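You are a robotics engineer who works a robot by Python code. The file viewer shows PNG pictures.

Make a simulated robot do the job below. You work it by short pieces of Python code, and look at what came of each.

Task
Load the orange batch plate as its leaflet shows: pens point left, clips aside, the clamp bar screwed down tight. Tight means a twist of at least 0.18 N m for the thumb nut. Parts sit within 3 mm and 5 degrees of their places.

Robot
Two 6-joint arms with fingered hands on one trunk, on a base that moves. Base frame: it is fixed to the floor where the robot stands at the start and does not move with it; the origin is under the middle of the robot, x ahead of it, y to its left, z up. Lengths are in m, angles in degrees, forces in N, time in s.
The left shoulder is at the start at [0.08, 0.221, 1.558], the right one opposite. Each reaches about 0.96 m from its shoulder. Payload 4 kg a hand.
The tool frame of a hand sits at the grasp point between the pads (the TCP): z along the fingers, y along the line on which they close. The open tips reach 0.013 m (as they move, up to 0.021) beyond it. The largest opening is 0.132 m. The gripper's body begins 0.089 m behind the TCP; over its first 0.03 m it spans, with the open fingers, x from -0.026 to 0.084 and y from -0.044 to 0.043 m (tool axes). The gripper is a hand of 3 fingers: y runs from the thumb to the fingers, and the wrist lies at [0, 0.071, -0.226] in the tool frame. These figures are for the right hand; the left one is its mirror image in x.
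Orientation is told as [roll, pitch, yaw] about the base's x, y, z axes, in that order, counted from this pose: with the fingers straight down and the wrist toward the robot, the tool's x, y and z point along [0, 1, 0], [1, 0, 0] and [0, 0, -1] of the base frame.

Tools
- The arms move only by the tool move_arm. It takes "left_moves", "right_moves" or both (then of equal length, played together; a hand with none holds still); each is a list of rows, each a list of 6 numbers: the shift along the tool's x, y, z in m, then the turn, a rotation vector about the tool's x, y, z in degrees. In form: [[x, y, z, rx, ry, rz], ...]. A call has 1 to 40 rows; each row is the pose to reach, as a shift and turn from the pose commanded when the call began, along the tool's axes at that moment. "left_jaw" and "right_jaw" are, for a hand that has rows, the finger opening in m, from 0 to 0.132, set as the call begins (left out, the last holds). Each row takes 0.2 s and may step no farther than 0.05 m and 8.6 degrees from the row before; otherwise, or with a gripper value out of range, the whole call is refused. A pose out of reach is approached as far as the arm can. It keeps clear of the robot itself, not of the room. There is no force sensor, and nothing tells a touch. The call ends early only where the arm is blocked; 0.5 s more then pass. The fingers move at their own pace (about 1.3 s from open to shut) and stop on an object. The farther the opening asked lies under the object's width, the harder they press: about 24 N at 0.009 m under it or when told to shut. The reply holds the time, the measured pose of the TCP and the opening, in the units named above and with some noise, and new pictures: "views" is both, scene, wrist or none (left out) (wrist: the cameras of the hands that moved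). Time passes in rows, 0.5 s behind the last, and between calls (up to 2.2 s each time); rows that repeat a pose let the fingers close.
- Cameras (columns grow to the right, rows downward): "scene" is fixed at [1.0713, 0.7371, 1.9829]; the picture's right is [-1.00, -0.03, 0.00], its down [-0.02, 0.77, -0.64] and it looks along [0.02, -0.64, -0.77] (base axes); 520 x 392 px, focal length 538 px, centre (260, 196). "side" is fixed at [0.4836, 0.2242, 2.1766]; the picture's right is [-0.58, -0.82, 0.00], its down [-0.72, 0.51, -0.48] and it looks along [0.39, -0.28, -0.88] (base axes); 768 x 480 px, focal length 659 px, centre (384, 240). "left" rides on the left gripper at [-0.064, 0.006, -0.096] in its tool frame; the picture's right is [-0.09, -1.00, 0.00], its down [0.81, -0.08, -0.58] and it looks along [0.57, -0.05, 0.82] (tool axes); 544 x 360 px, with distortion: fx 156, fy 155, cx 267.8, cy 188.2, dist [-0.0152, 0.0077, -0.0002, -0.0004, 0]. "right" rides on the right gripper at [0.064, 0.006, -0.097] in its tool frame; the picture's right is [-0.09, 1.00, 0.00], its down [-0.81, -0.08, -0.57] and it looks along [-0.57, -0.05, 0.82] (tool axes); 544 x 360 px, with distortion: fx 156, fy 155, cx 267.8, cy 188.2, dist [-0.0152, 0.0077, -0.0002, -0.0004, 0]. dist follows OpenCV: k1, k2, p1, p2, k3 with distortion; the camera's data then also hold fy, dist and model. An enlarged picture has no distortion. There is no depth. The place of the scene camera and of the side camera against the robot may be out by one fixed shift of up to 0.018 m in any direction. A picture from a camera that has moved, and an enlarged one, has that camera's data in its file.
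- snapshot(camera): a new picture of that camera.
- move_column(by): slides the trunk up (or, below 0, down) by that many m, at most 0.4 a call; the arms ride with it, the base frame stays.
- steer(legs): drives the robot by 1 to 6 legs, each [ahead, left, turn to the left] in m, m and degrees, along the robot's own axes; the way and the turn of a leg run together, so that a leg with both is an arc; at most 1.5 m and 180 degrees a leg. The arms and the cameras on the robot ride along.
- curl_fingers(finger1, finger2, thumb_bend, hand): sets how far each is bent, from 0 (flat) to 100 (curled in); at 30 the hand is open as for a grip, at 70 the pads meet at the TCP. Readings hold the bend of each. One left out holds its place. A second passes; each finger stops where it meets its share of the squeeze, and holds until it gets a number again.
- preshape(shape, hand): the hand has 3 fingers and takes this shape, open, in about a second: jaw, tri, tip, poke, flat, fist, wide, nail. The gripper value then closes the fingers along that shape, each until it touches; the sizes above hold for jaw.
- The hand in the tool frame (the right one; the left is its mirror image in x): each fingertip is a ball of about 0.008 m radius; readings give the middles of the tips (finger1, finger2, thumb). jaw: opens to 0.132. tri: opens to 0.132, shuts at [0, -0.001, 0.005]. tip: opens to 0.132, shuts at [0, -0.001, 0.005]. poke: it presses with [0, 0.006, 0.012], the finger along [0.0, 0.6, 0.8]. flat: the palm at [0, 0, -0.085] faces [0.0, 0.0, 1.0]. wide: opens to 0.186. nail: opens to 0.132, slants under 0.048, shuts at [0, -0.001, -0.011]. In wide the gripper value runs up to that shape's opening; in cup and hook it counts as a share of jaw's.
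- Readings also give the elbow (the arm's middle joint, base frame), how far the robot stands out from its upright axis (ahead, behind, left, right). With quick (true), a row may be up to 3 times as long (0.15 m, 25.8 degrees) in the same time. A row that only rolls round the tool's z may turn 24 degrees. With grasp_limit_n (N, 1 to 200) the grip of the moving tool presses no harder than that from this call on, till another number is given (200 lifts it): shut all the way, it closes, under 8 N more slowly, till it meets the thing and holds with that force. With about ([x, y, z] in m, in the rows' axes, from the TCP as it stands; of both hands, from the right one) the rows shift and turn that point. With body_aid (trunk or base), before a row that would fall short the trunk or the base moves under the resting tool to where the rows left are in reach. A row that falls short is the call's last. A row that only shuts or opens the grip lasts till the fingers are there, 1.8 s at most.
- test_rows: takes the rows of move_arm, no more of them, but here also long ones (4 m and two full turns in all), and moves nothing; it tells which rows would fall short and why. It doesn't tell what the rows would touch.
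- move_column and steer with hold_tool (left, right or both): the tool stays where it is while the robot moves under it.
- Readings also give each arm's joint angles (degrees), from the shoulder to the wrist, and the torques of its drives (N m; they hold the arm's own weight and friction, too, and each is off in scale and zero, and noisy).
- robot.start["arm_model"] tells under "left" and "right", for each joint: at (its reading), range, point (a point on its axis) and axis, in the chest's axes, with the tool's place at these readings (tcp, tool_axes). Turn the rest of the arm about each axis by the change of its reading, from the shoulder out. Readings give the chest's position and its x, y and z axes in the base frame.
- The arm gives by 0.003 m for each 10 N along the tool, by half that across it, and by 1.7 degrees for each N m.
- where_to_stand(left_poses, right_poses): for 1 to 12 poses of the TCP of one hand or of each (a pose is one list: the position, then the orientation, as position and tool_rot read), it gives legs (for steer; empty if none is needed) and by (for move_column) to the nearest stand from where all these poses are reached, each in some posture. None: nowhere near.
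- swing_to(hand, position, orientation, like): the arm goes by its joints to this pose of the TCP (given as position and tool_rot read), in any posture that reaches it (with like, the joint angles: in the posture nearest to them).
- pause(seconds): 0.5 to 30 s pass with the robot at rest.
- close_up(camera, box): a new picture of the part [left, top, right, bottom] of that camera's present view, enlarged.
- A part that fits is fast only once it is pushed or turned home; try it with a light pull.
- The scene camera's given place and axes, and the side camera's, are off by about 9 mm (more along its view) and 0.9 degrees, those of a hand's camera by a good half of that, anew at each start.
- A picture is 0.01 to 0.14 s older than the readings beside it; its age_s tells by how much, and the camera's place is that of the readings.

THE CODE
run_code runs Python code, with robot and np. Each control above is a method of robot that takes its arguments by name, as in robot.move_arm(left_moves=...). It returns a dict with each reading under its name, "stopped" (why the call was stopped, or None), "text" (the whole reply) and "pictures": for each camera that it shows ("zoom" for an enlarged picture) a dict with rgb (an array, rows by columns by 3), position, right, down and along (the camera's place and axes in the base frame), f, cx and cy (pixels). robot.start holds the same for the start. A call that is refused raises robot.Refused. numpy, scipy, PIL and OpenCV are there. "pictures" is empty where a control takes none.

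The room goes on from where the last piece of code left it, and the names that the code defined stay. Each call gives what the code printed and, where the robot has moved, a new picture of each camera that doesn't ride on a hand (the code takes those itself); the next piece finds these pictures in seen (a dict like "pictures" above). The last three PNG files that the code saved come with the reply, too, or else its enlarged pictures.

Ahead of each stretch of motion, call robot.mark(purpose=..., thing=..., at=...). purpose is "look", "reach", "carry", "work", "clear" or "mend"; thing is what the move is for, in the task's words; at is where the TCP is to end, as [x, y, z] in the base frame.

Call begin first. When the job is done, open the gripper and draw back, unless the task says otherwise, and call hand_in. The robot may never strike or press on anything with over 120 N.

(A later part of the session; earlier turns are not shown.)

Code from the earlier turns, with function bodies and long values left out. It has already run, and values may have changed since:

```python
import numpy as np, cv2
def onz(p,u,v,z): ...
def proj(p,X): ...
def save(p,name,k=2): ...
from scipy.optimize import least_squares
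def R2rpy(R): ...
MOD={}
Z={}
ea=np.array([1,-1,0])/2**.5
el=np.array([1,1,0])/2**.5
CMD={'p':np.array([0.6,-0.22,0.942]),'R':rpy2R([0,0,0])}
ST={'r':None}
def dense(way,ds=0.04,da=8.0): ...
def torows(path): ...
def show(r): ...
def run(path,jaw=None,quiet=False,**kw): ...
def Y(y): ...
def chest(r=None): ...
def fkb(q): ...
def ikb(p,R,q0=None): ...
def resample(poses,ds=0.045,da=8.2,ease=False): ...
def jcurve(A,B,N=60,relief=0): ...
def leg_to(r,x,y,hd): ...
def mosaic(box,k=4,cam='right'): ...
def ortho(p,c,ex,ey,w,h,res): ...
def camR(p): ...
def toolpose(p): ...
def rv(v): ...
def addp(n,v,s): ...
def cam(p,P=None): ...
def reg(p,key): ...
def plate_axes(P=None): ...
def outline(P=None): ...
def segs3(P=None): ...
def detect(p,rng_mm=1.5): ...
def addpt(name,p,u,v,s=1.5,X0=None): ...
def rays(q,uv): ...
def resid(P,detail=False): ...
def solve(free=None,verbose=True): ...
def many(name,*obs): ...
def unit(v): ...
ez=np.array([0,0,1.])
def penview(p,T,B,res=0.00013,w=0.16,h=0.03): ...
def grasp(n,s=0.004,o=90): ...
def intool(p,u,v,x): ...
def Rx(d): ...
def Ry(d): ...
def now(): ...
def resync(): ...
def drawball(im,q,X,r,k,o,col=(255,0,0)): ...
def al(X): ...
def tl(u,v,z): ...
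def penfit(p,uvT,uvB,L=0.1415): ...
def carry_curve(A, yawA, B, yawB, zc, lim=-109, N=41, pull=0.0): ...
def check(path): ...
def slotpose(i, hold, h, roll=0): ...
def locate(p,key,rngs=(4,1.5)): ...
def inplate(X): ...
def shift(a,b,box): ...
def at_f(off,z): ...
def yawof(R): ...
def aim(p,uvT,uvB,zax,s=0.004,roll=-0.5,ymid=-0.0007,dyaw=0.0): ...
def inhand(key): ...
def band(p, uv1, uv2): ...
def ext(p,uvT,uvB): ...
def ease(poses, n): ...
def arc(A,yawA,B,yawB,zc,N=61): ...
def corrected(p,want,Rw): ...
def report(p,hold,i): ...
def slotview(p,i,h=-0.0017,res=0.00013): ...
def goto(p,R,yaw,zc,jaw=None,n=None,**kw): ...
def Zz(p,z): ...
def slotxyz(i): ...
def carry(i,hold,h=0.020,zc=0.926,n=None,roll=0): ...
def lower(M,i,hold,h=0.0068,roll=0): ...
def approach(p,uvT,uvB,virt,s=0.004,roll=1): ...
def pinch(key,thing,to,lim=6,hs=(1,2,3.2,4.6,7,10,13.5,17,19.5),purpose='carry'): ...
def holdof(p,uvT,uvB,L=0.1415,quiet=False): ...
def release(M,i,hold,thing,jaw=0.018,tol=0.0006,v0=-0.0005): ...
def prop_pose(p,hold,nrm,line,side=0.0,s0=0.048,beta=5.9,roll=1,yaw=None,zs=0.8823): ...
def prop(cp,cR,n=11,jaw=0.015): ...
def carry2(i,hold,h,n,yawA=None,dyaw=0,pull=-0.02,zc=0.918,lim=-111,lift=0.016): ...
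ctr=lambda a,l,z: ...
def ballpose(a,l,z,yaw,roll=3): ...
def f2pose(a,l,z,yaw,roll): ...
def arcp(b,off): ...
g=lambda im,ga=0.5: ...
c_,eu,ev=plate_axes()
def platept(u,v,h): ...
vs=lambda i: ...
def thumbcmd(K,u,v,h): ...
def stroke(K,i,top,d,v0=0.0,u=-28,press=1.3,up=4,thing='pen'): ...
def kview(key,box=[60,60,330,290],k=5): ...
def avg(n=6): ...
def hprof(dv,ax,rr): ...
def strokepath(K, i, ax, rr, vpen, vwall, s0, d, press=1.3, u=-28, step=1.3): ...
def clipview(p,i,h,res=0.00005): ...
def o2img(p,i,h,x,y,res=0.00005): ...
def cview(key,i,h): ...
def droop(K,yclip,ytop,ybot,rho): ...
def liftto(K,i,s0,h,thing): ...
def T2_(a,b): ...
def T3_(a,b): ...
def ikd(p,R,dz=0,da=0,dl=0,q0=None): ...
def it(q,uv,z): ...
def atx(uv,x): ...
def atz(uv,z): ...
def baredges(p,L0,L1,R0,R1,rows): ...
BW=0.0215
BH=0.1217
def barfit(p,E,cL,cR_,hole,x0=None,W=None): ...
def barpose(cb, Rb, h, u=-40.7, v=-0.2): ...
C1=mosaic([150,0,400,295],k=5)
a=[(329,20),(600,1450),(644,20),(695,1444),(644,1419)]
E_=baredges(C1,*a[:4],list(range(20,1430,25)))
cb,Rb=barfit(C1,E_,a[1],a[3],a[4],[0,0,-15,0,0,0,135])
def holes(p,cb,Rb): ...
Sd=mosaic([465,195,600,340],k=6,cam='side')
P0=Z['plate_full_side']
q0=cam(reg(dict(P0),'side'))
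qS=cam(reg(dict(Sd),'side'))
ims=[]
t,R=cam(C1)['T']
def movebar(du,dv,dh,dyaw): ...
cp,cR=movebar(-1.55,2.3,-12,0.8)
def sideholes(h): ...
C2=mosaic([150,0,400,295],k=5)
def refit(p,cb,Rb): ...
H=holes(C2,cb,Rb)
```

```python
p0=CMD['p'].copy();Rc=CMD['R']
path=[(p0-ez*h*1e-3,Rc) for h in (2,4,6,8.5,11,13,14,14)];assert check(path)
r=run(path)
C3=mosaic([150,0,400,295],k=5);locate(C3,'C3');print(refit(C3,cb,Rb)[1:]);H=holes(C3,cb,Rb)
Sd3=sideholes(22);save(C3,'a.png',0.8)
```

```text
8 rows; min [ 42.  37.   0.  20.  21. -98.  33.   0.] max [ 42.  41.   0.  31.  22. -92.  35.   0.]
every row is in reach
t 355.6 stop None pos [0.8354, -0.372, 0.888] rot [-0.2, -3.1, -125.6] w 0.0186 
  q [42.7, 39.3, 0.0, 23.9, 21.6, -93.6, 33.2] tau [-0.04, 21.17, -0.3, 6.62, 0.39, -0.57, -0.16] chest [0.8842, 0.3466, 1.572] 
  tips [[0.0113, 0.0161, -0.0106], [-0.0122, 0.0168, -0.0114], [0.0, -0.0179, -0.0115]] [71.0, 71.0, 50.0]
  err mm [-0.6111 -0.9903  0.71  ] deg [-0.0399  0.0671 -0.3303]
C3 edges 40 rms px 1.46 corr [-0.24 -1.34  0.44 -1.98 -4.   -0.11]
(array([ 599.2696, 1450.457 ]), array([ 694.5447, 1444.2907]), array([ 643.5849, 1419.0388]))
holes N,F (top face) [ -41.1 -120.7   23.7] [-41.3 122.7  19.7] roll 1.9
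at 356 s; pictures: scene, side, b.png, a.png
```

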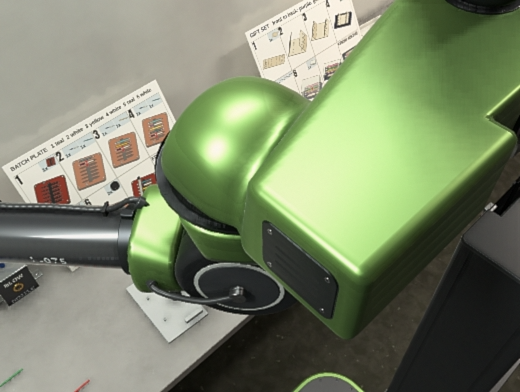

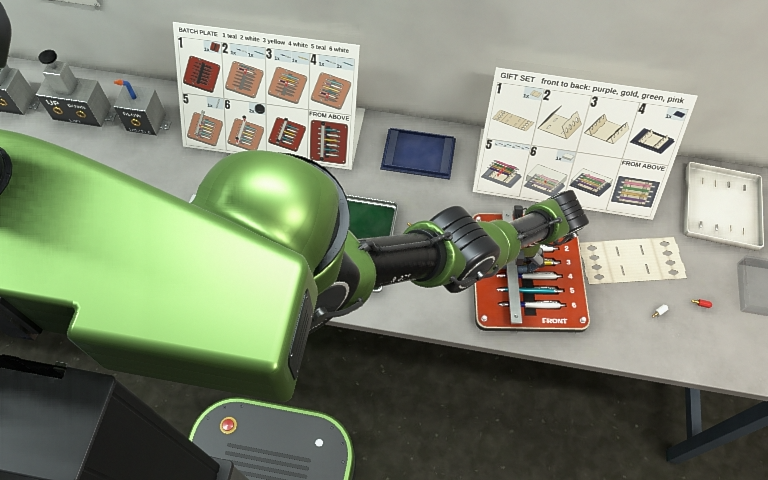

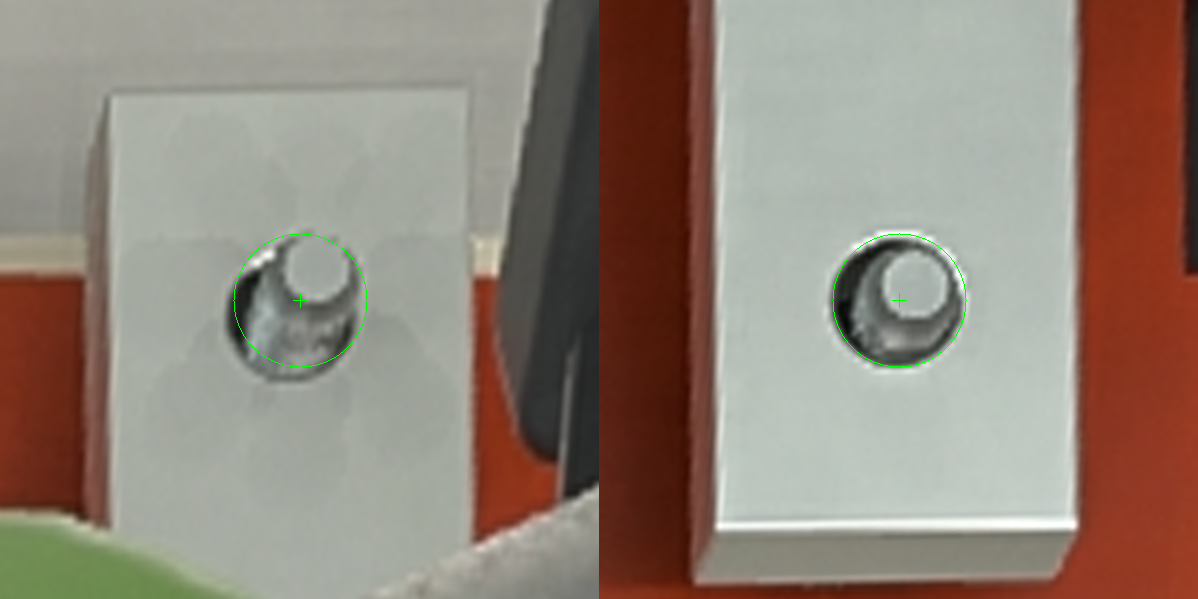

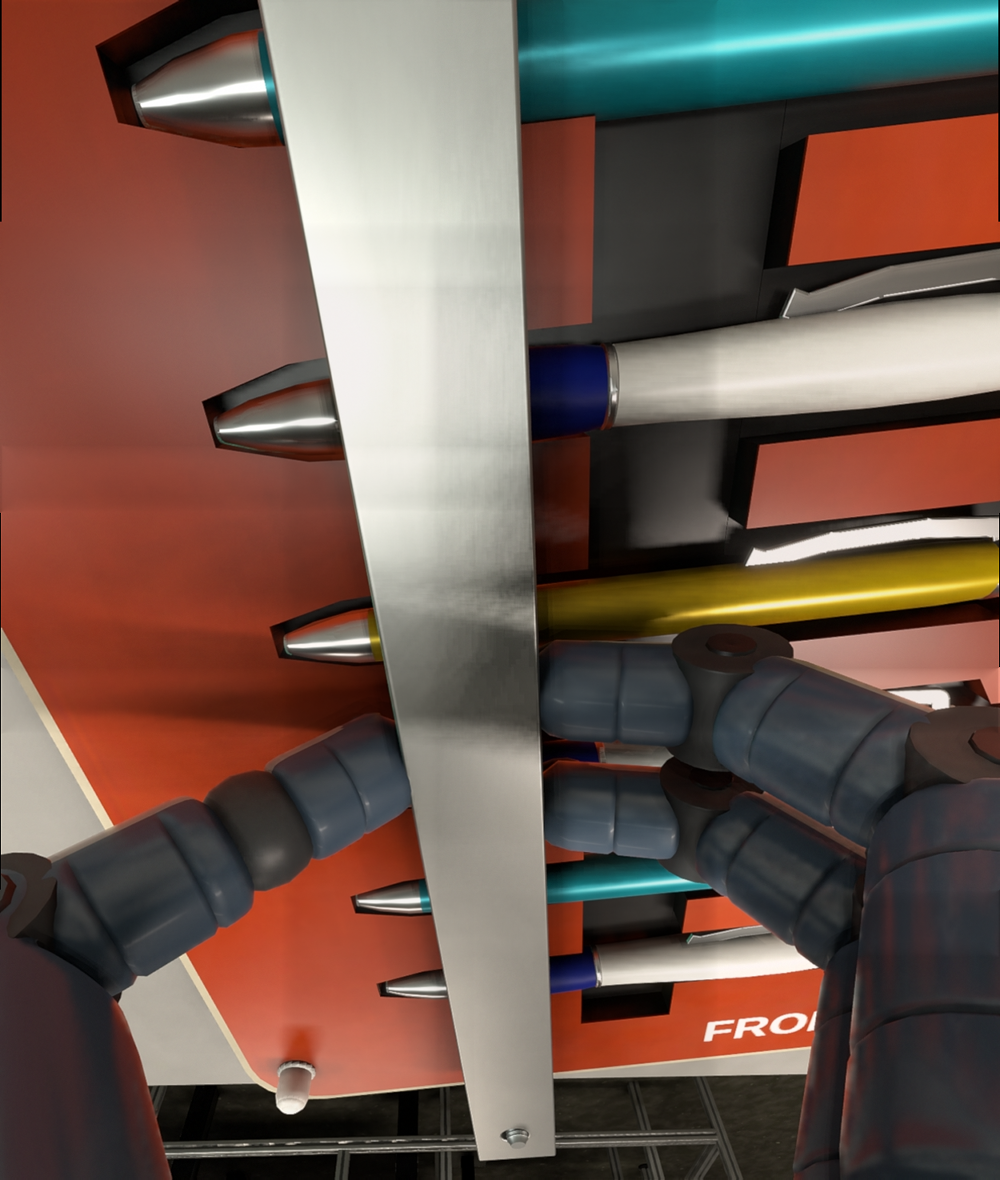

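```python
p0=CMD['p'].copy()
r=run([(p0-ez*0.0005,Rc)]*4,jaw=0.0,grasp_limit_n=1)
C4=mosaic([235,180,330,295],k=5);save(C4,'a.png',1)
r=run([(CMD['p'],Rc)],jaw=0.031,quiet=True)
robot.mark(purpose='clear',thing='clamp bar',at=[float(x) for x in p0+ez*0.035])
r=run([(p0+ez*h*1e-3,Rc) for h in (6,16,27,35)])
C5=mosaic([100,0,480,295],k=4);locate(C5,'C5');save(C5,'c.png',0.9);Sd4=sideholes(14.5)
```

```text
t 357.1 stop None pos [0.8357, -0.3722, 0.8868] rot [-0.2, -3.1, -125.6] w 0.0192 
  q [42.6, 39.3, 0.0, 23.7, 21.7, -93.5, 33.2] tau [-0.6, 20.33, -0.18, 6.36, 0.52, -0.78, -0.13] chest [0.8841, 0.3464, 1.572] 
  tips [[0.0119, 0.0182, -0.0106], [-0.0119, 0.018, -0.0107], [-0.0002, -0.0193, -0.0122]] [70.0, 70.0, 49.0]
  err mm [-0.3111 -1.1903  0.01  ] deg [-0.0399  0.0671 -0.3303]
t 359.3 stop None pos [0.8355, -0.371, 0.9238] rot [-0.2, -3.0, -125.6] w 0.0301 
  q [42.7, 32.5, 0.0, 43.0, 22.4, -105.1, 37.9] tau [-0.46, 18.62, -0.43, 7.79, 0.48, -0.62, -0.07] chest [0.8842, 0.347, 1.572] 
  tips [[0.0123, 0.0245, -0.0104], [-0.0122, 0.0234, -0.0114], [0.0008, -0.025, -0.0104]] [65.0, 66.0, 48.0]
  err mm [-0.5111  0.0097  1.51  ] deg [ 0.0416  0.0092 -0.3303]
C5 edges 69 rms px 0.63 corr [ 0.39 -0.79  0.06 -2.32 -4.33  0.55]
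at 359 s; pictures: scene, side, a.png, c.png, b.png
```

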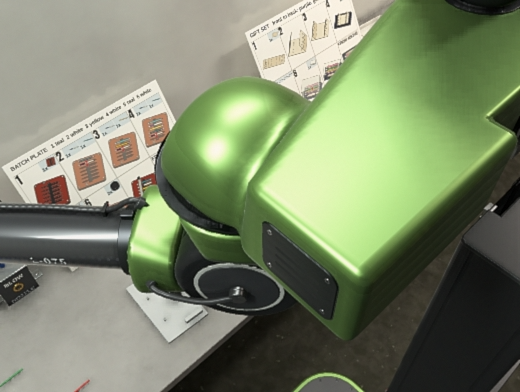

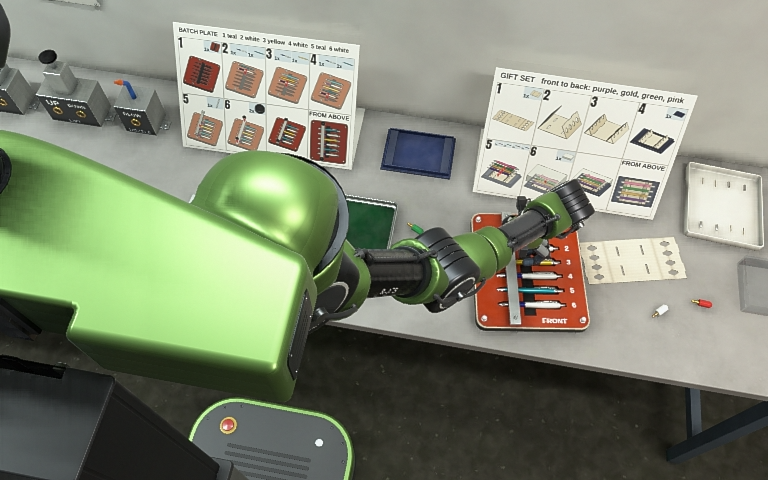

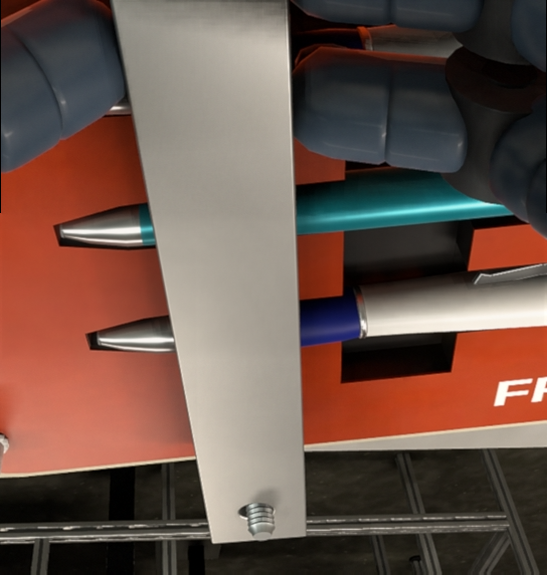

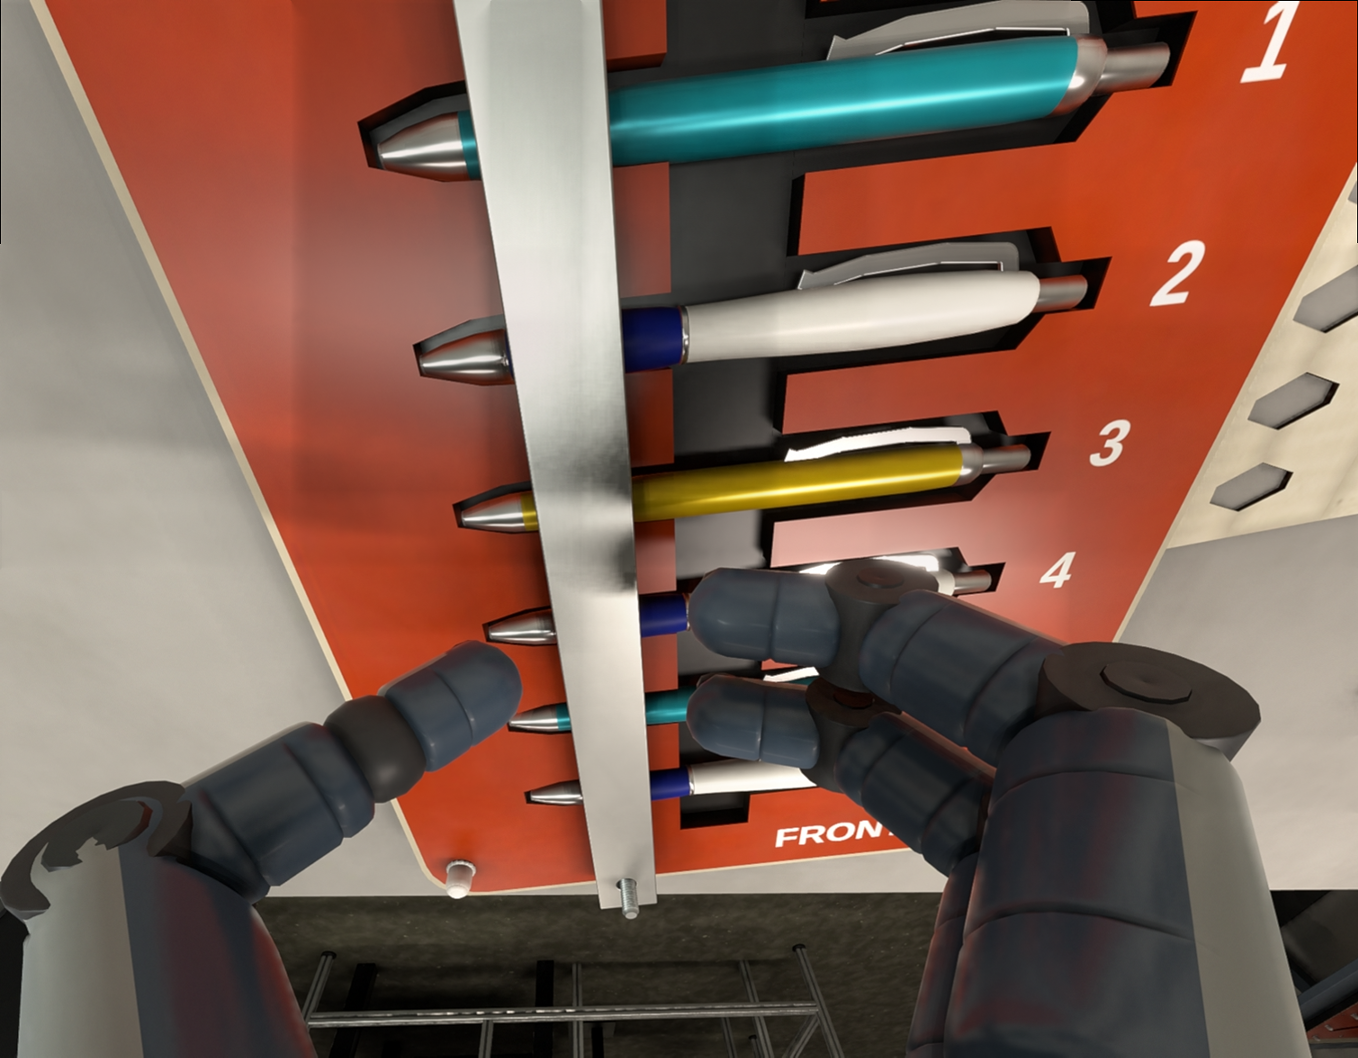

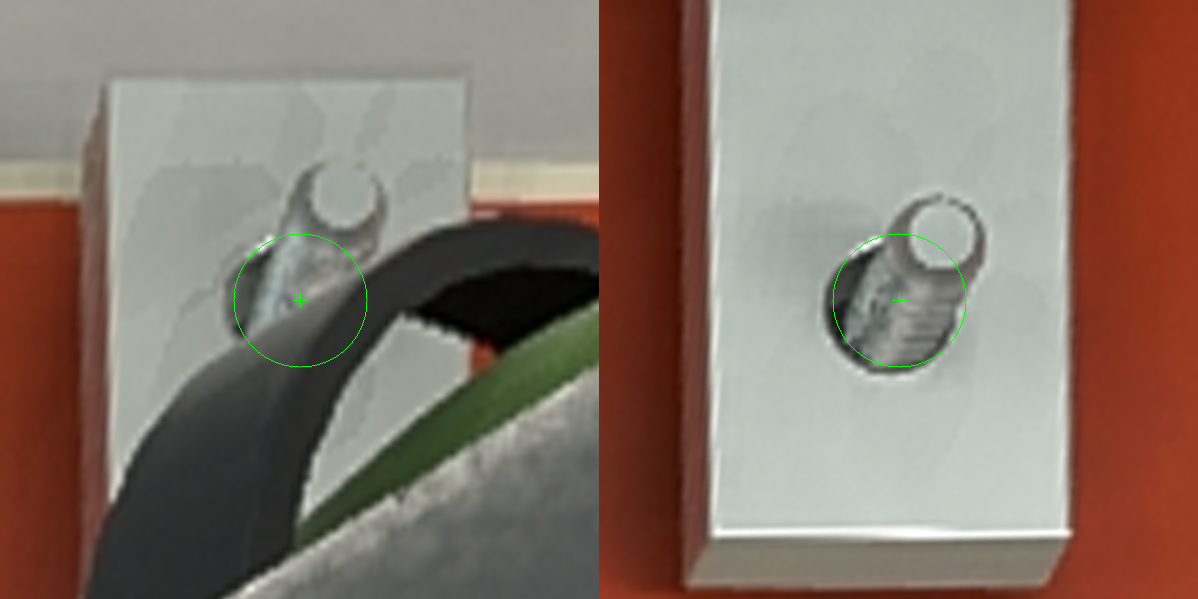

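```python
print(MOD['right']['rng'])
cz,Cc=chest();sh=cz+Cc@np.array([0.074,-0.223,0]);print(al(sh))
SN=platept(-40.7,-121.9,0);SF=platept(-40.7,121.5,0);print(al(SN),al(SF))
def span(X,z,dz=0,da=0,dl=0,verbose=False):
    s=sh+ea*da+el*dl;d=X-s;rad=np.degrees(np.arctan2(d[1],d[0]));out=''
    for psi in range(-170,171,10):
        q_,e=ikd(np.r_[X[:2],z],Y(rad+psi),dz,da,dl);out+='#' if e<3e-4 and q_[3]>14 and q_[5]>-114 and abs(q_[6])<170 else '.'
    return round(np.linalg.norm(d[:2]),3),out
for dz in (0,0.014):
    print('dz',dz)
    for z in (0.930,0.917):
        print('N',z,span(SN,z,dz),'F',span(SF,z,dz))
u_=unit((SN-sh)*[1,1,0])
for dz in (0,0.014):
  for rr in (0.44,0.46,0.47,0.48,0.49,0.50,0.51,0.52,0.54):
    X=sh+u_*rr;print(dz,span(X,0.930,dz),span(X,0.917,dz)[1])
```

```text
[[-107.   107. ]
 [ -66.   124. ]
 [   0.     0. ]
 [   2.   147. ]
 [-164.   164. ]
 [-116.5  116.5]
 [-172.   172. ]]
[0.4532 0.6474 1.5719]
[0.7343 0.3085 0.8839] [0.9744 0.3482 0.8839]
dz 0
N 0.93 (np.float64(0.44), '#############.........#############') F (np.float64(0.601), '#######.....................#######')
N 0.917 (np.float64(0.44), '##############.......##############') F (np.float64(0.601), '######.......................######')
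dz 0.014
N 0.93 (np.float64(0.44), '##############.......##############') F (np.float64(0.601), '######.......................######')
N 0.917 (np.float64(0.44), '###############.....###############') F (np.float64(0.601), '#####........................######')
0 (np.float64(0.44), '#############.........#############') ##############.......##############
0 (np.float64(0.46), '#############.........#############') ##############.......##############
0 (np.float64(0.47), '##############.......##############') ###############.....###############
0 (np.float64(0.48), '##############.......##############') ###################################
0 (np.float64(0.49), '################...################') ###################################
0 (np.float64(0.5), '###################################') ###################################
0 (np.float64(0.51), '###################################') #################..################
0 (np.float64(0.52), '################...################') ##############.......##############
0 (np.float64(0.54), '#############.........#############') ############...........############
0.014 (np.float64(0.44), '##############.......##############') ###############.....###############
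0.014 (np.float64(0.46), '###############.....###############') ###################################
0.014 (np.float64(0.47), '###############.....###############') ###################################
0.014 (np.float64(0.48), '###################################') ###################################
0.014 (np.float64(0.49), '###################################') ###################################
0.014 (np.float64(0.5), '###################################') ################...################
0.014 (np.float64(0.51), '################...################') ##############.......##############
0.014 (np.float64(0.52), '##############.......##############') #############.........#############
0.014 (np.float64(0.54), '###########............############') ###########.............###########
at 359 s; pictures: none, as the robot has not moved
```

```python
nut2=ctr(0.8188,1.007,0.885);nut1=ctr(0.868,0.995,0.885);yN=-135.0
G=nut2-Y(yN)@np.array([0,0.0018,0]);G[2]=0.910;GR=Y(yN)@Rx(-1)
robot.mark(purpose='reach',thing='thumb nut',at=[float(G[0]),float(G[1]),0.885])
r=robot.preshape(shape='jaw',hand='right');ST['r']=r
A_=(CMD['p']+[0,0,0.008],CMD['R'])
cv_,ls=carry_curve(A_,yawof(CMD['R']),(G+[0,0,0.008],GR),yN,0.945,lim=-112,pull=-0.03);print(ls.round(0))
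path=ease([(CMD['p'],CMD['R'])]+cv_+[(G,GR)],20)
print([round(float(p[2]),3) for p,_ in path])
P_=[(CMD['p'],CMD['R'])]+path;ms=max(np.linalg.norm(a[0]-b[0]) for a,b in zip(P_[:-1],P_[1:]));print(ms)
if check(path) and ms<0.05:
    r=run(path,jaw=0.04,grasp_limit_n=200)
    N1=reg(mosaic([190,60,370,270],k=5),'Nu1');save(N1,'a.png',1)
```

```text
[0. 0. 0. 0. 0. 0. 0. 0. 0. 0. 0. 0. 0. 0. 0. 0. 0. 0. 0. 0. 0. 0. 0. 0. 0. 0. 0. 0. 0. 0. 0. 0. 0. 0. 0. 0. 0. 0. 0. 0. 0.]
[0.932, 0.937, 0.939, 0.941, 0.942, 0.943, 0.944, 0.945, 0.945, 0.945, 0.945, 0.944, 0.944, 0.943, 0.941, 0.939, 0.935, 0.93, 0.92, 0.91]
0.04053079947824628
20 rows; min [ -39.    5.    0.   45.   23. -110.   39.    0.] max [ 42.  32.   0.  86.  38. -60. 118.   0.]
every row is in reach
t 365.5 stop None pos [1.2918, 0.1336, 0.9106] rot [0.0, -1.0, -135.1] w 0.0398 
  q [-39.1, 14.5, 0.0, 68.2, 34.2, -60.4, 117.7] tau [0.11, 13.94, -0.2, 8.06, 0.56, 0.19, -0.18] chest [0.8836, 0.3488, 1.5724] 
  tips [[0.0116, 0.0289, 0.0055], [-0.0119, 0.0278, 0.0059], [-0.0001, -0.0293, 0.0041]] [58.0, 58.0, 58.0]
  err mm [-0.5084 -0.7503  0.6   ] deg [-0.   0.  -0.1]
at 365 s; pictures: scene, side, a.png
```

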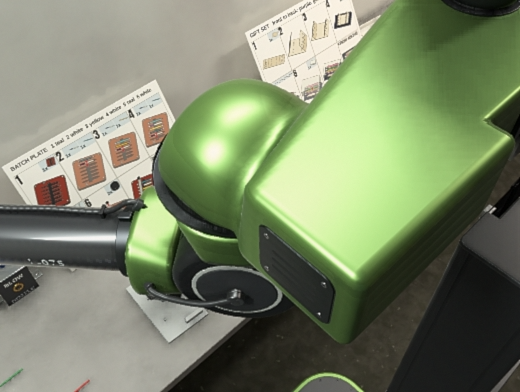

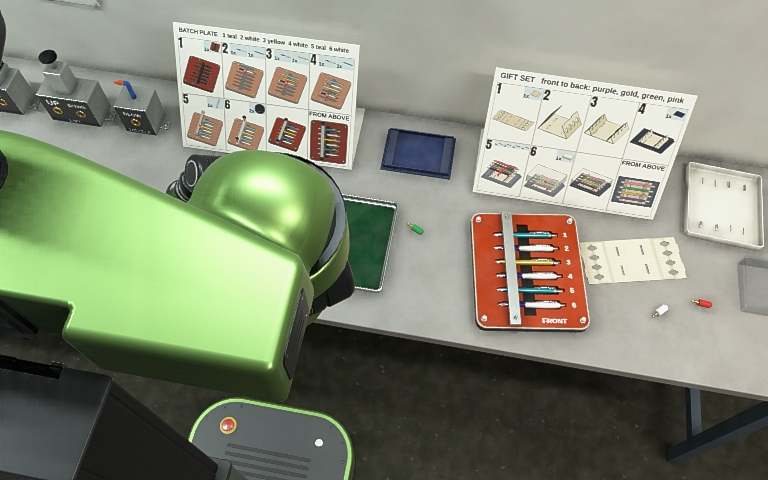

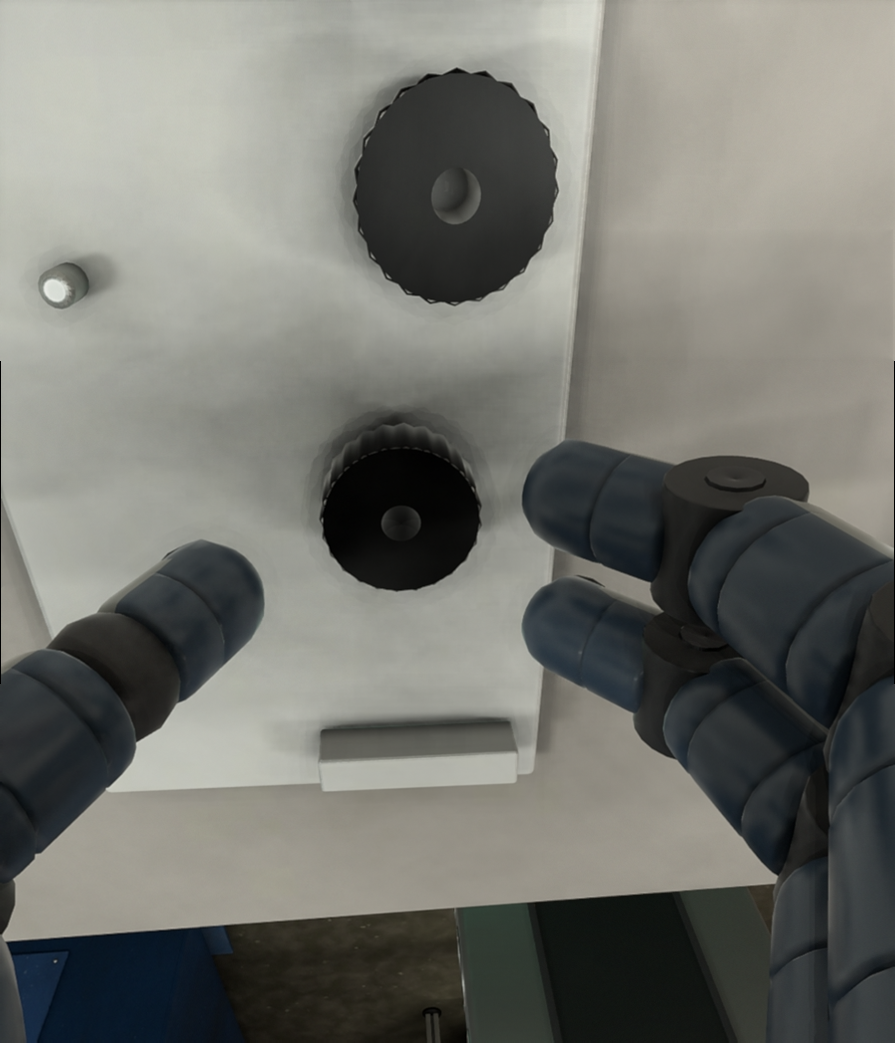

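```python
ND=0.0277
def nutfit(p,c,l,rr,quiet=False):
    q=cam(p);t,R=q['T']
    def w(z):
        C=onz(q,*c,z);o=q['position'];ds=[]
        for uv in (l,rr):
            X=onz(q,*uv,z);ds.append(np.linalg.norm(X-C))
        return sum(ds)
    from scipy.optimize import brentq
    z=brentq(lambda z:w(z)-ND,0.8,q['position'][2]-0.03);C=onz(q,*c,z)
    if not quiet:print('nut top',al(C).round(4),'tool',(R.T@(C-t)*1e3).round(1))
    return C
C=nutfit(N1,(401,523),(321,523),(482,520));C1n=nutfit(N1,(456,195),(355,196),(558,192));nut1=onz(cam(N1),456,195,C[2])
t,R=cam(N1)['T'];want=C-R@np.array([0,0.0014,0]);want[2]=C[2]-0.0005
cp=CMD['p']+want-t;cR=CMD['R']
r=run(dense([(cp+[0,0,0.006],cR,0.007),(cp,cR,0.003)])+[(cp,cR)])
r=run([(cp,cR)]*5,jaw=0.0,grasp_limit_n=14)
N2=reg(mosaic([220,120,340,250],k=5),'Nu2')
robot.mark(purpose='carry',thing='thumb nut',at=[float(x) for x in platept(-40.7,-121.9,45)])
r=run([(cp+[0,0,h*1e-3],cR) for h in (3,8,15,24)])
N3=reg(mosaic([220,120,340,250],k=5),'Nu3');save(np.hstack([N2['rgb'],N3['rgb']]),'a.png',1.3)
```

```text
nut top [0.82   1.0089 0.8869] tool [ 1.1  1.6 22.4]
nut top [0.8681 0.9974 0.8862] tool [49.2 13.1 23.3]
t 366.9 stop None pos [1.2913, 0.1303, 0.8882] rot [0.0, -1.0, -135.1] w 0.0398 
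  q [-38.8, 15.9, 0.0, 62.5, 35.8, -57.0, 114.4] tau [0.1, 15.27, -0.27, 8.12, 0.58, 0.14, -0.19] chest [0.8835, 0.3488, 1.5724] 
  tips [[0.0116, 0.0289, 0.0055], [-0.0119, 0.0278, 0.0059], [-0.0001, -0.0293, 0.0041]] [58.0, 58.0, 58.0]
  err mm [-1.3164 -2.8113  1.105 ] deg [-0.   0.  -0.1]
t 368.9 stop None pos [1.2911, 0.1303, 0.8879] rot [0.0, -1.0, -135.1] w 0.0195 
  q [-38.8, 15.9, 0.0, 62.5, 35.8, -57.0, 114.4] tau [-0.3, 15.28, -0.44, 7.71, 0.59, 0.12, -0.18] chest [0.8836, 0.3487, 1.5724] 
  tips [[0.012, 0.0125, 0.0039], [-0.0121, 0.0184, 0.0057], [0.0003, -0.0173, 0.003]] [67.0, 64.0, 64.0]
  err mm [-1.5164 -2.8113  0.805 ] deg [-0.   0.  -0.1]
t 370.2 stop None pos [1.2935, 0.1324, 0.9112] rot [0.0, -1.0, -135.1] w 0.0189 
  q [-38.8, 14.9, 0.0, 68.0, 34.3, -60.7, 117.4] tau [-0.35, 14.36, -0.26, 8.57, 0.43, -0.01, -0.12] chest [0.8834, 0.3488, 1.5724] 
  tips [[0.012, 0.0125, 0.0039], [-0.0121, 0.0184, 0.0057], [0.0003, -0.0173, 0.003]] [67.0, 64.0, 64.0]
  err mm [ 0.8836 -0.7113  0.105 ] deg [-0.   0.  -0.1]
at 370 s; pictures: scene, side, a.png
```

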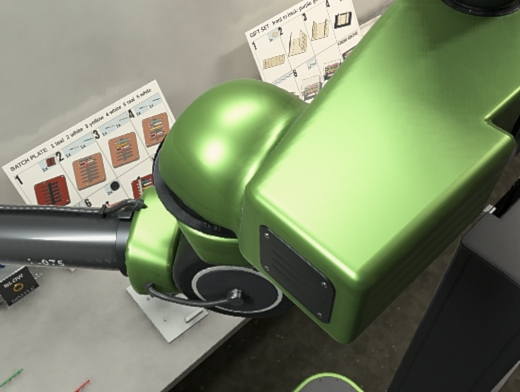

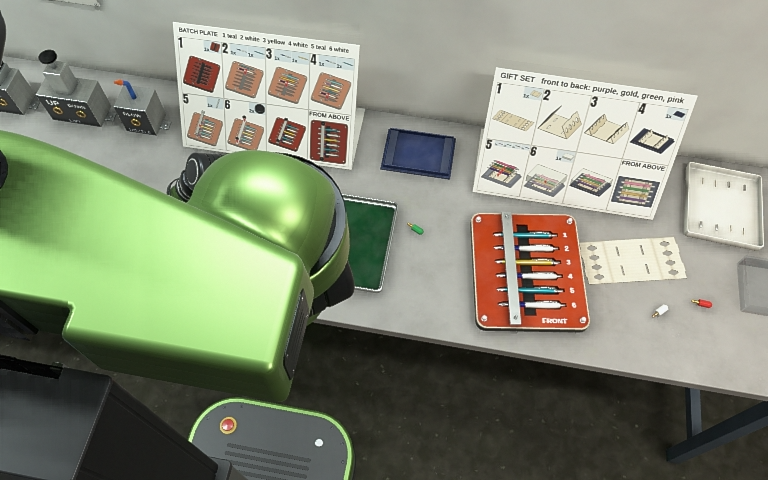

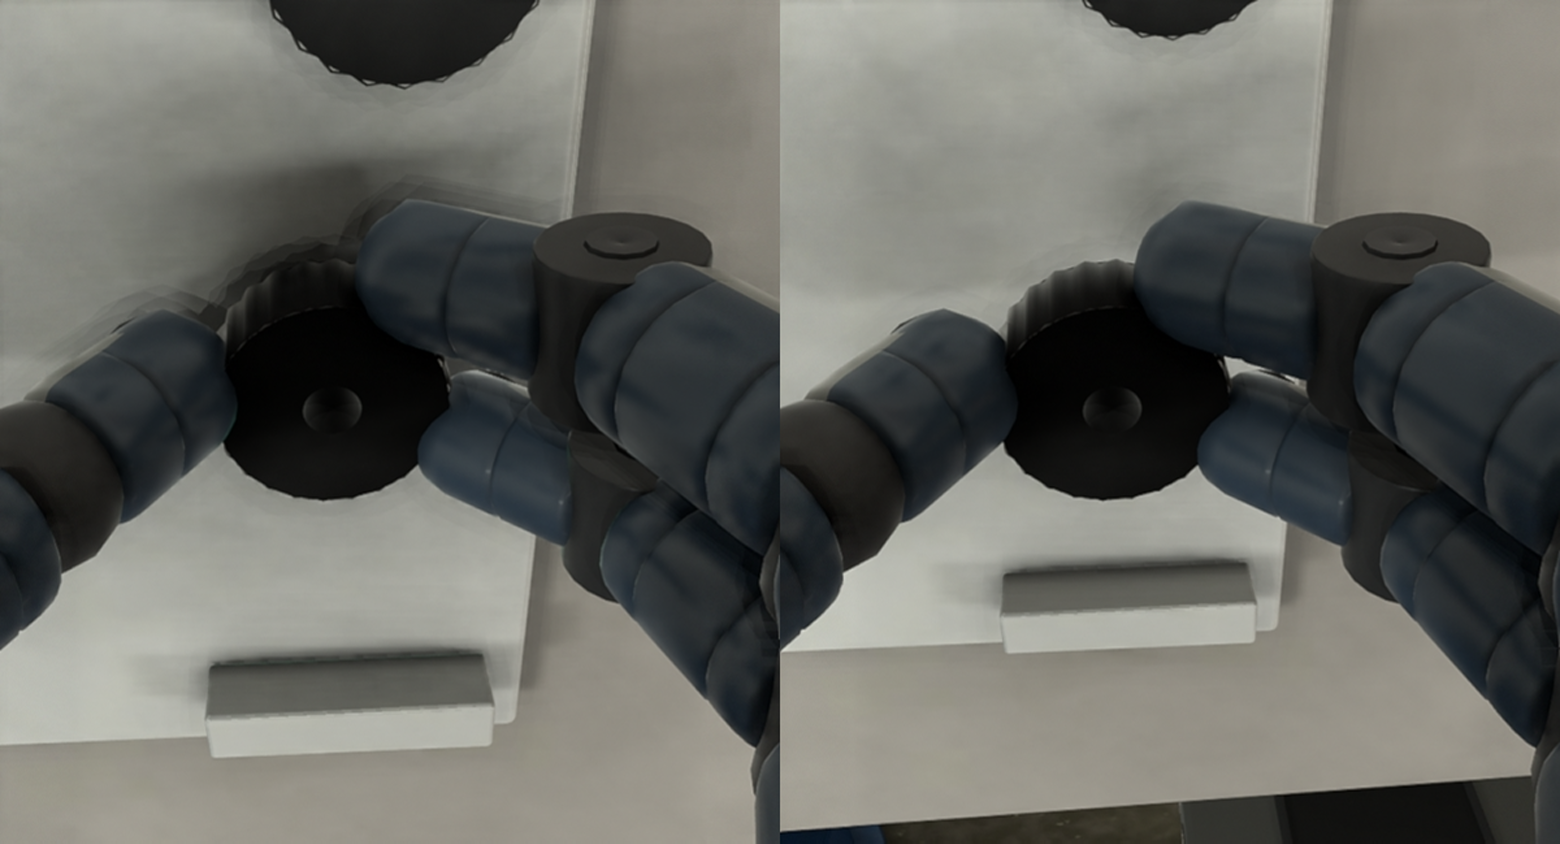

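```python
Zn=reg(mosaic([250,150,305,205],k=6),'Nu3z');save(g(Zn['rgb'],0.45),'a.png',2.5);print(Zn['rgb'].shape)
C=nutfit(N3,(332/1.3,409/1.3),(222/1.3,408/1.3),(451/1.3,403/1.3))
```

```text
(360, 544, 3)
nut top [0.8172 1.0084 0.9068] tool [-5.6  1.1  5.1]
at 370 s; pictures: a.png
```

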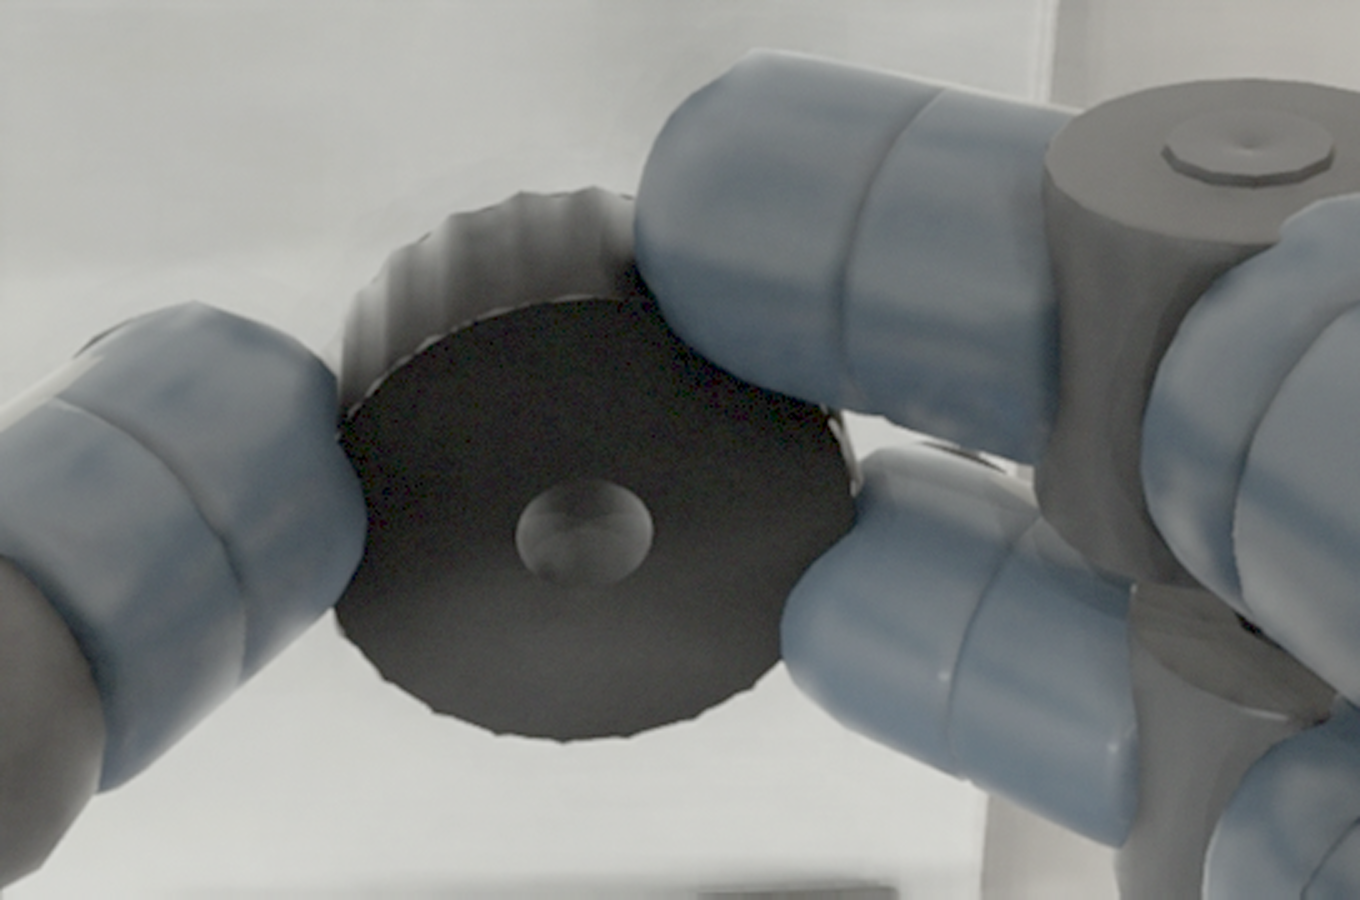

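```python
def circfit(p,pts,c,k,Rn=0.01372,tilt=True):
    q=cam(p);t,R=q['T'];o=R.T@(q['position']-t);D=np.array([R.T@rays(q,(u/k,v/k))[0] for u,v in pts]);dc=R.T@rays(q,(c[0]/k,c[1]/k))[0]
    def f(x):
        n=unit(np.array([x[3],x[4],1]));C=x[:3]*1e-3;X=o+D*(((C-o)@n)/(D@n))[:,None];Xc=o+dc*((C-o)@n)/(dc@n)
        return np.r_[(np.linalg.norm(X-C,axis=1)-Rn)*1e3/0.12,(Xc-C)*1e3/0.1,x[3:]/(0.1 if tilt else 1e-4)]
    s=least_squares(f,[0,0,3,0,0],loss='soft_l1');print('nut in tool',s.x[:3].round(1),'tilt deg',np.degrees(s.x[3:]).round(1),'rms',round(np.sqrt(np.mean(s.fun**2)),2));return s.x[:3]*1e-3,unit(np.array([s.x[3],s.x[4],1]))
rim=[(349,415),(380,381),(425,345),(490,315),(555,299),(620,300),(830,420),(857,515),(783,657),(755,686),(697,716),(632,735),(565,741),(499,734),(435,712),(383,680),(345,637),(333,607)]
NC,NA=circfit(Zn,rim,(585,534),2.5);circfit(Zn,rim,(585,534),2.5,tilt=False)
print(ST['r']['right_fingertips'])
```

```text
nut in tool [-3.4  1.3  1.3] tilt deg [ 2.8 -2.8] rms 0.71
nut in tool [-5.   1.   3.9] tilt deg [ 0. -0.] rms 1.98
[[0.012, 0.0125, 0.0039], [-0.0121, 0.0184, 0.0057], [0.0003, -0.0173, 0.003]]
at 370 s; pictures: none, as the robot has not moved
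```

```python
import inspect
p=robot.snapshot(camera='right')['pictures']['right'];save(p,'a.png',2)
s=robot.snapshot(camera='side')['pictures']['side'];save(s,'c.png',1.5)
z=robot.close_up(camera='right',box=[200,120,340,260])['pictures']['zoom'];print(z['rgb'].shape,z['f'],z['cx'],z['cy']);save(z,'b.png',1.5)
print(NC,NA,SN,SF,nut1)
```

```text
(358, 544, 3) 394.5 266.2 174.4
[-0.0034  0.0013  0.0013] [ 0.0492 -0.0486  0.9976] [ 0.7374 -0.3011  0.8839] [ 0.9353 -0.4428  0.8839] [1.3192 0.0914 0.8869]
at 370 s; pictures: a.png, c.png, b.png
```

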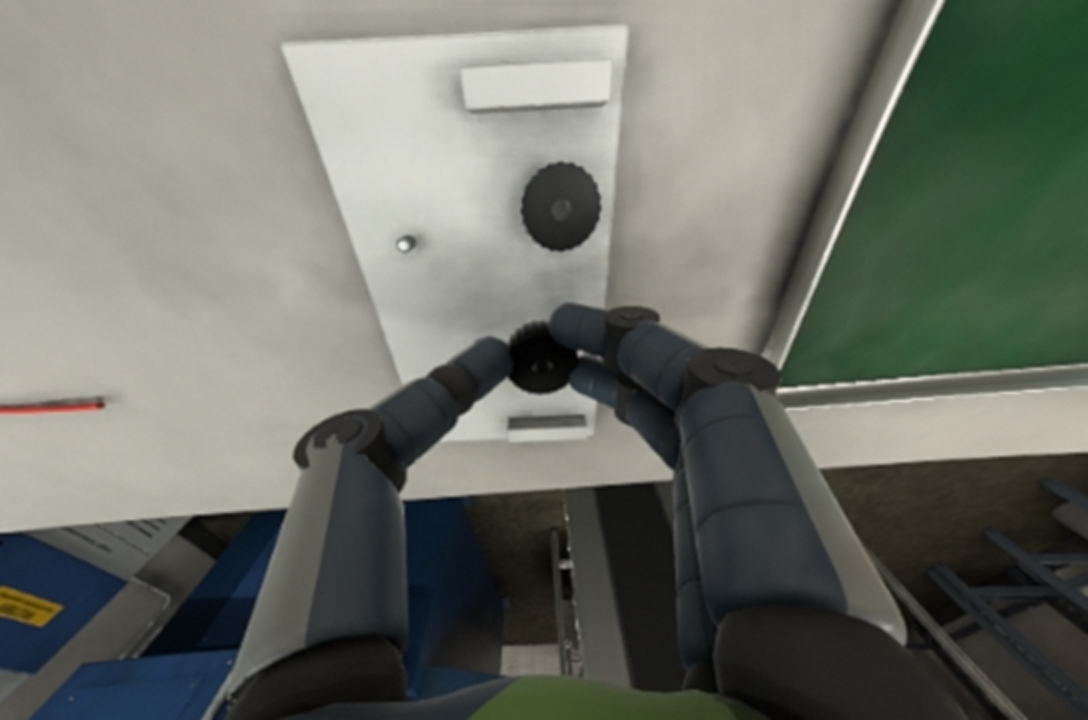

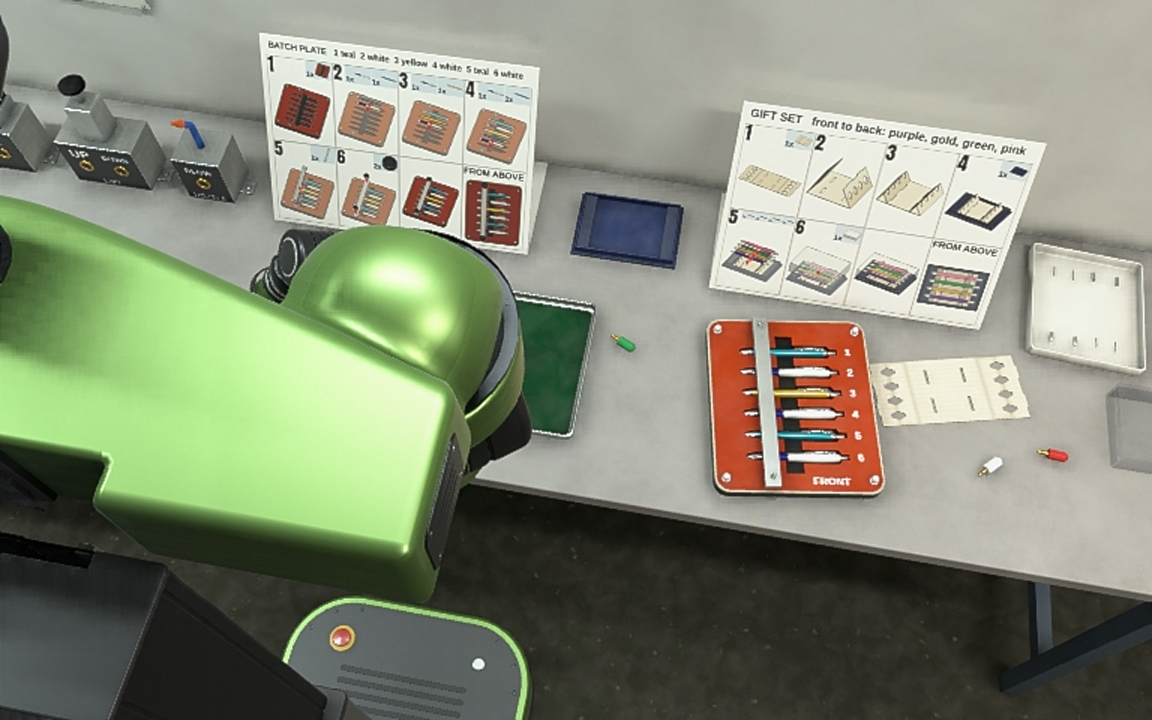

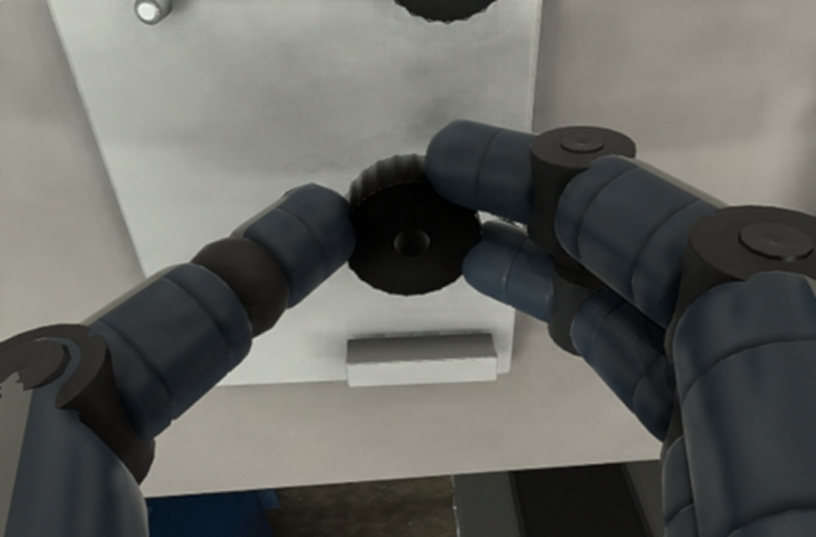

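```python
def nutpose(X,yaw,NC,NA,f=1.0):
    # tool pose that puts the nut's top centre at X with its axis upright
    n=unit(np.array([NA[0]*f,NA[1]*f,1.0]));ax=np.cross(n,[0,0,1.]);Rt=rv(ax/max(np.linalg.norm(ax),1e-9)*np.arcsin(np.linalg.norm(ax)))
    R=Y(yaw)@Rt;return X-R@NC,R
NCm=np.array([-0.004,0.0012,0.002]);
B=nutpose(SN+ez*0.056,-148,NCm,NA,0.7);print(B[0],R2rpy(B[1]),B[1]@NA)
cur,ls=carry_curve((CMD['p'].copy(),CMD['R'].copy()),-135,B,-148,0.948,pull=-0.03)
print(ls.round(0));path=ease(cur,32)
print(np.array([al(p) for p,R in path])[::3].round(3));check(path)
st=[nutpose(SN+ez*0.045,y,NCm,NA,0.7) for y in range(-130,-275,-10)]
q=None
for (p,R),y in zip(st,range(-130,-275,-10)):
    q,e=ikb(p,R);print(y,q.round(0),round(e*1e3,2))
```

```text
[ 0.7406 -0.3039  0.9417] [  -1.9712   -1.9463 -147.9665] [ 0.0203 -0.0048 -0.9998]
[0. 0. 0. 0. 0. 0. 0. 0. 0. 0. 0. 0. 0. 0. 0. 0. 0. 0. 0. 0. 0. 0. 0. 0. 0. 0. 1. 1. 2. 3. 4. 5. 6. 7. 7. 8. 8. 7. 4. 2. 0.]
[[0.821 1.004 0.916]
 [0.825 0.948 0.935]
 [0.825 0.875 0.943]
 [0.822 0.801 0.946]
 [0.816 0.727 0.948]
 [0.809 0.653 0.948]
 [0.799 0.58  0.948]
 [0.787 0.507 0.947]
 [0.773 0.435 0.946]
 [0.756 0.364 0.945]
 [0.741 0.314 0.943]]
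32 rows; min [ -38.   -4.    0.   69.   28. -113.   54.    0.] max [ 55.  18.   0.  96.  39. -62. 118.   0.]
every row is in reach
-130 [  53.   20.    0.   64.   20. -116.   36.] 1.07
-140 [  54.   19.    0.   65.   25. -114.   45.] 0.0
-150 [  55.   18.    0.   67.   29. -110.   54.] 0.0
-160 [  56.   17.    0.   69.   32. -106.   63.] 0.0
-170 [  57.   15.    0.   71.   35. -102.   71.] 0.0
-180 [ 58.  13.   0.  73.  37. -97.  79.] 0.0
-190 [ 58.  12.   0.  75.  38. -91.  87.] 0.0
-200 [ 58.  10.   0.  78.  38. -86.  95.] 0.0
-210 [ 58.   8.   0.  80.  37. -80. 103.] 0.0
-220 [ 58.   6.   0.  82.  36. -74. 112.] 0.0
-230 [ 57.   5.   0.  84.  33. -68. 121.] 0.01
-240 [ 57.   3.   0.  86.  29. -63. 132.] 0.0
-250 [ 56.   2.   0.  87.  23. -58. 143.] 0.0
-260 [ 54.   1.   0.  89.  16. -55. 156.] 0.0
-270 [ 53.   0.   0.  89.   8. -52. 170.] 0.0
at 370 s; pictures: scene, side
```

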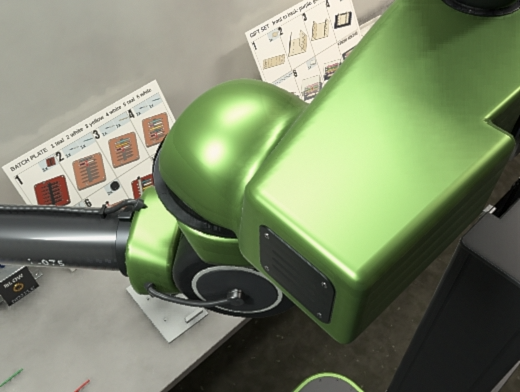

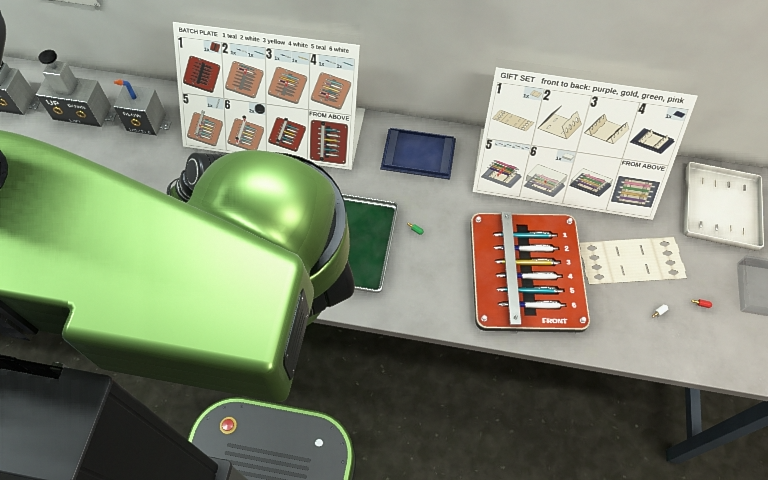

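```python
robot.mark(purpose='carry',thing='thumb nut',at=[float(x) for x in SN+ez*0.045])
r=run(path+[path[-1]])
K=mosaic([110,40,430,330],k=3);reg(K,'nA');K['cmd']=(CMD['p'].copy(),CMD['R'].copy());save(g(K['rgb'],0.7),'a.png',1)
z=robot.close_up(camera='right',box=[222,140,322,220])['pictures']['zoom'];save(g(z['rgb'],0.5),'b.png',2);print(z['f'],z['rgb'].shape)
```

```text
t 377.5 stop None pos [0.7404, -0.3034, 0.9418] rot [-1.7, -2.1, -148.1] w 0.0192 
  q [55.6, 17.1, 0.0, 70.0, 28.5, -113.1, 53.1] tau [-0.32, 14.55, -0.06, 8.3, 0.42, -0.39, -0.19] chest [0.8823, 0.3472, 1.5722] 
  tips [[0.012, 0.0114, 0.005], [-0.0121, 0.0184, 0.0057], [0.0003, -0.0173, 0.003]] [68.0, 64.0, 64.0]
  err mm [-0.2039  0.4598  0.1073] deg [-0.3113 -0.0131 -0.1239]
692.6 (358, 544, 3)
at 377 s; pictures: scene, side, a.png, b.png
```

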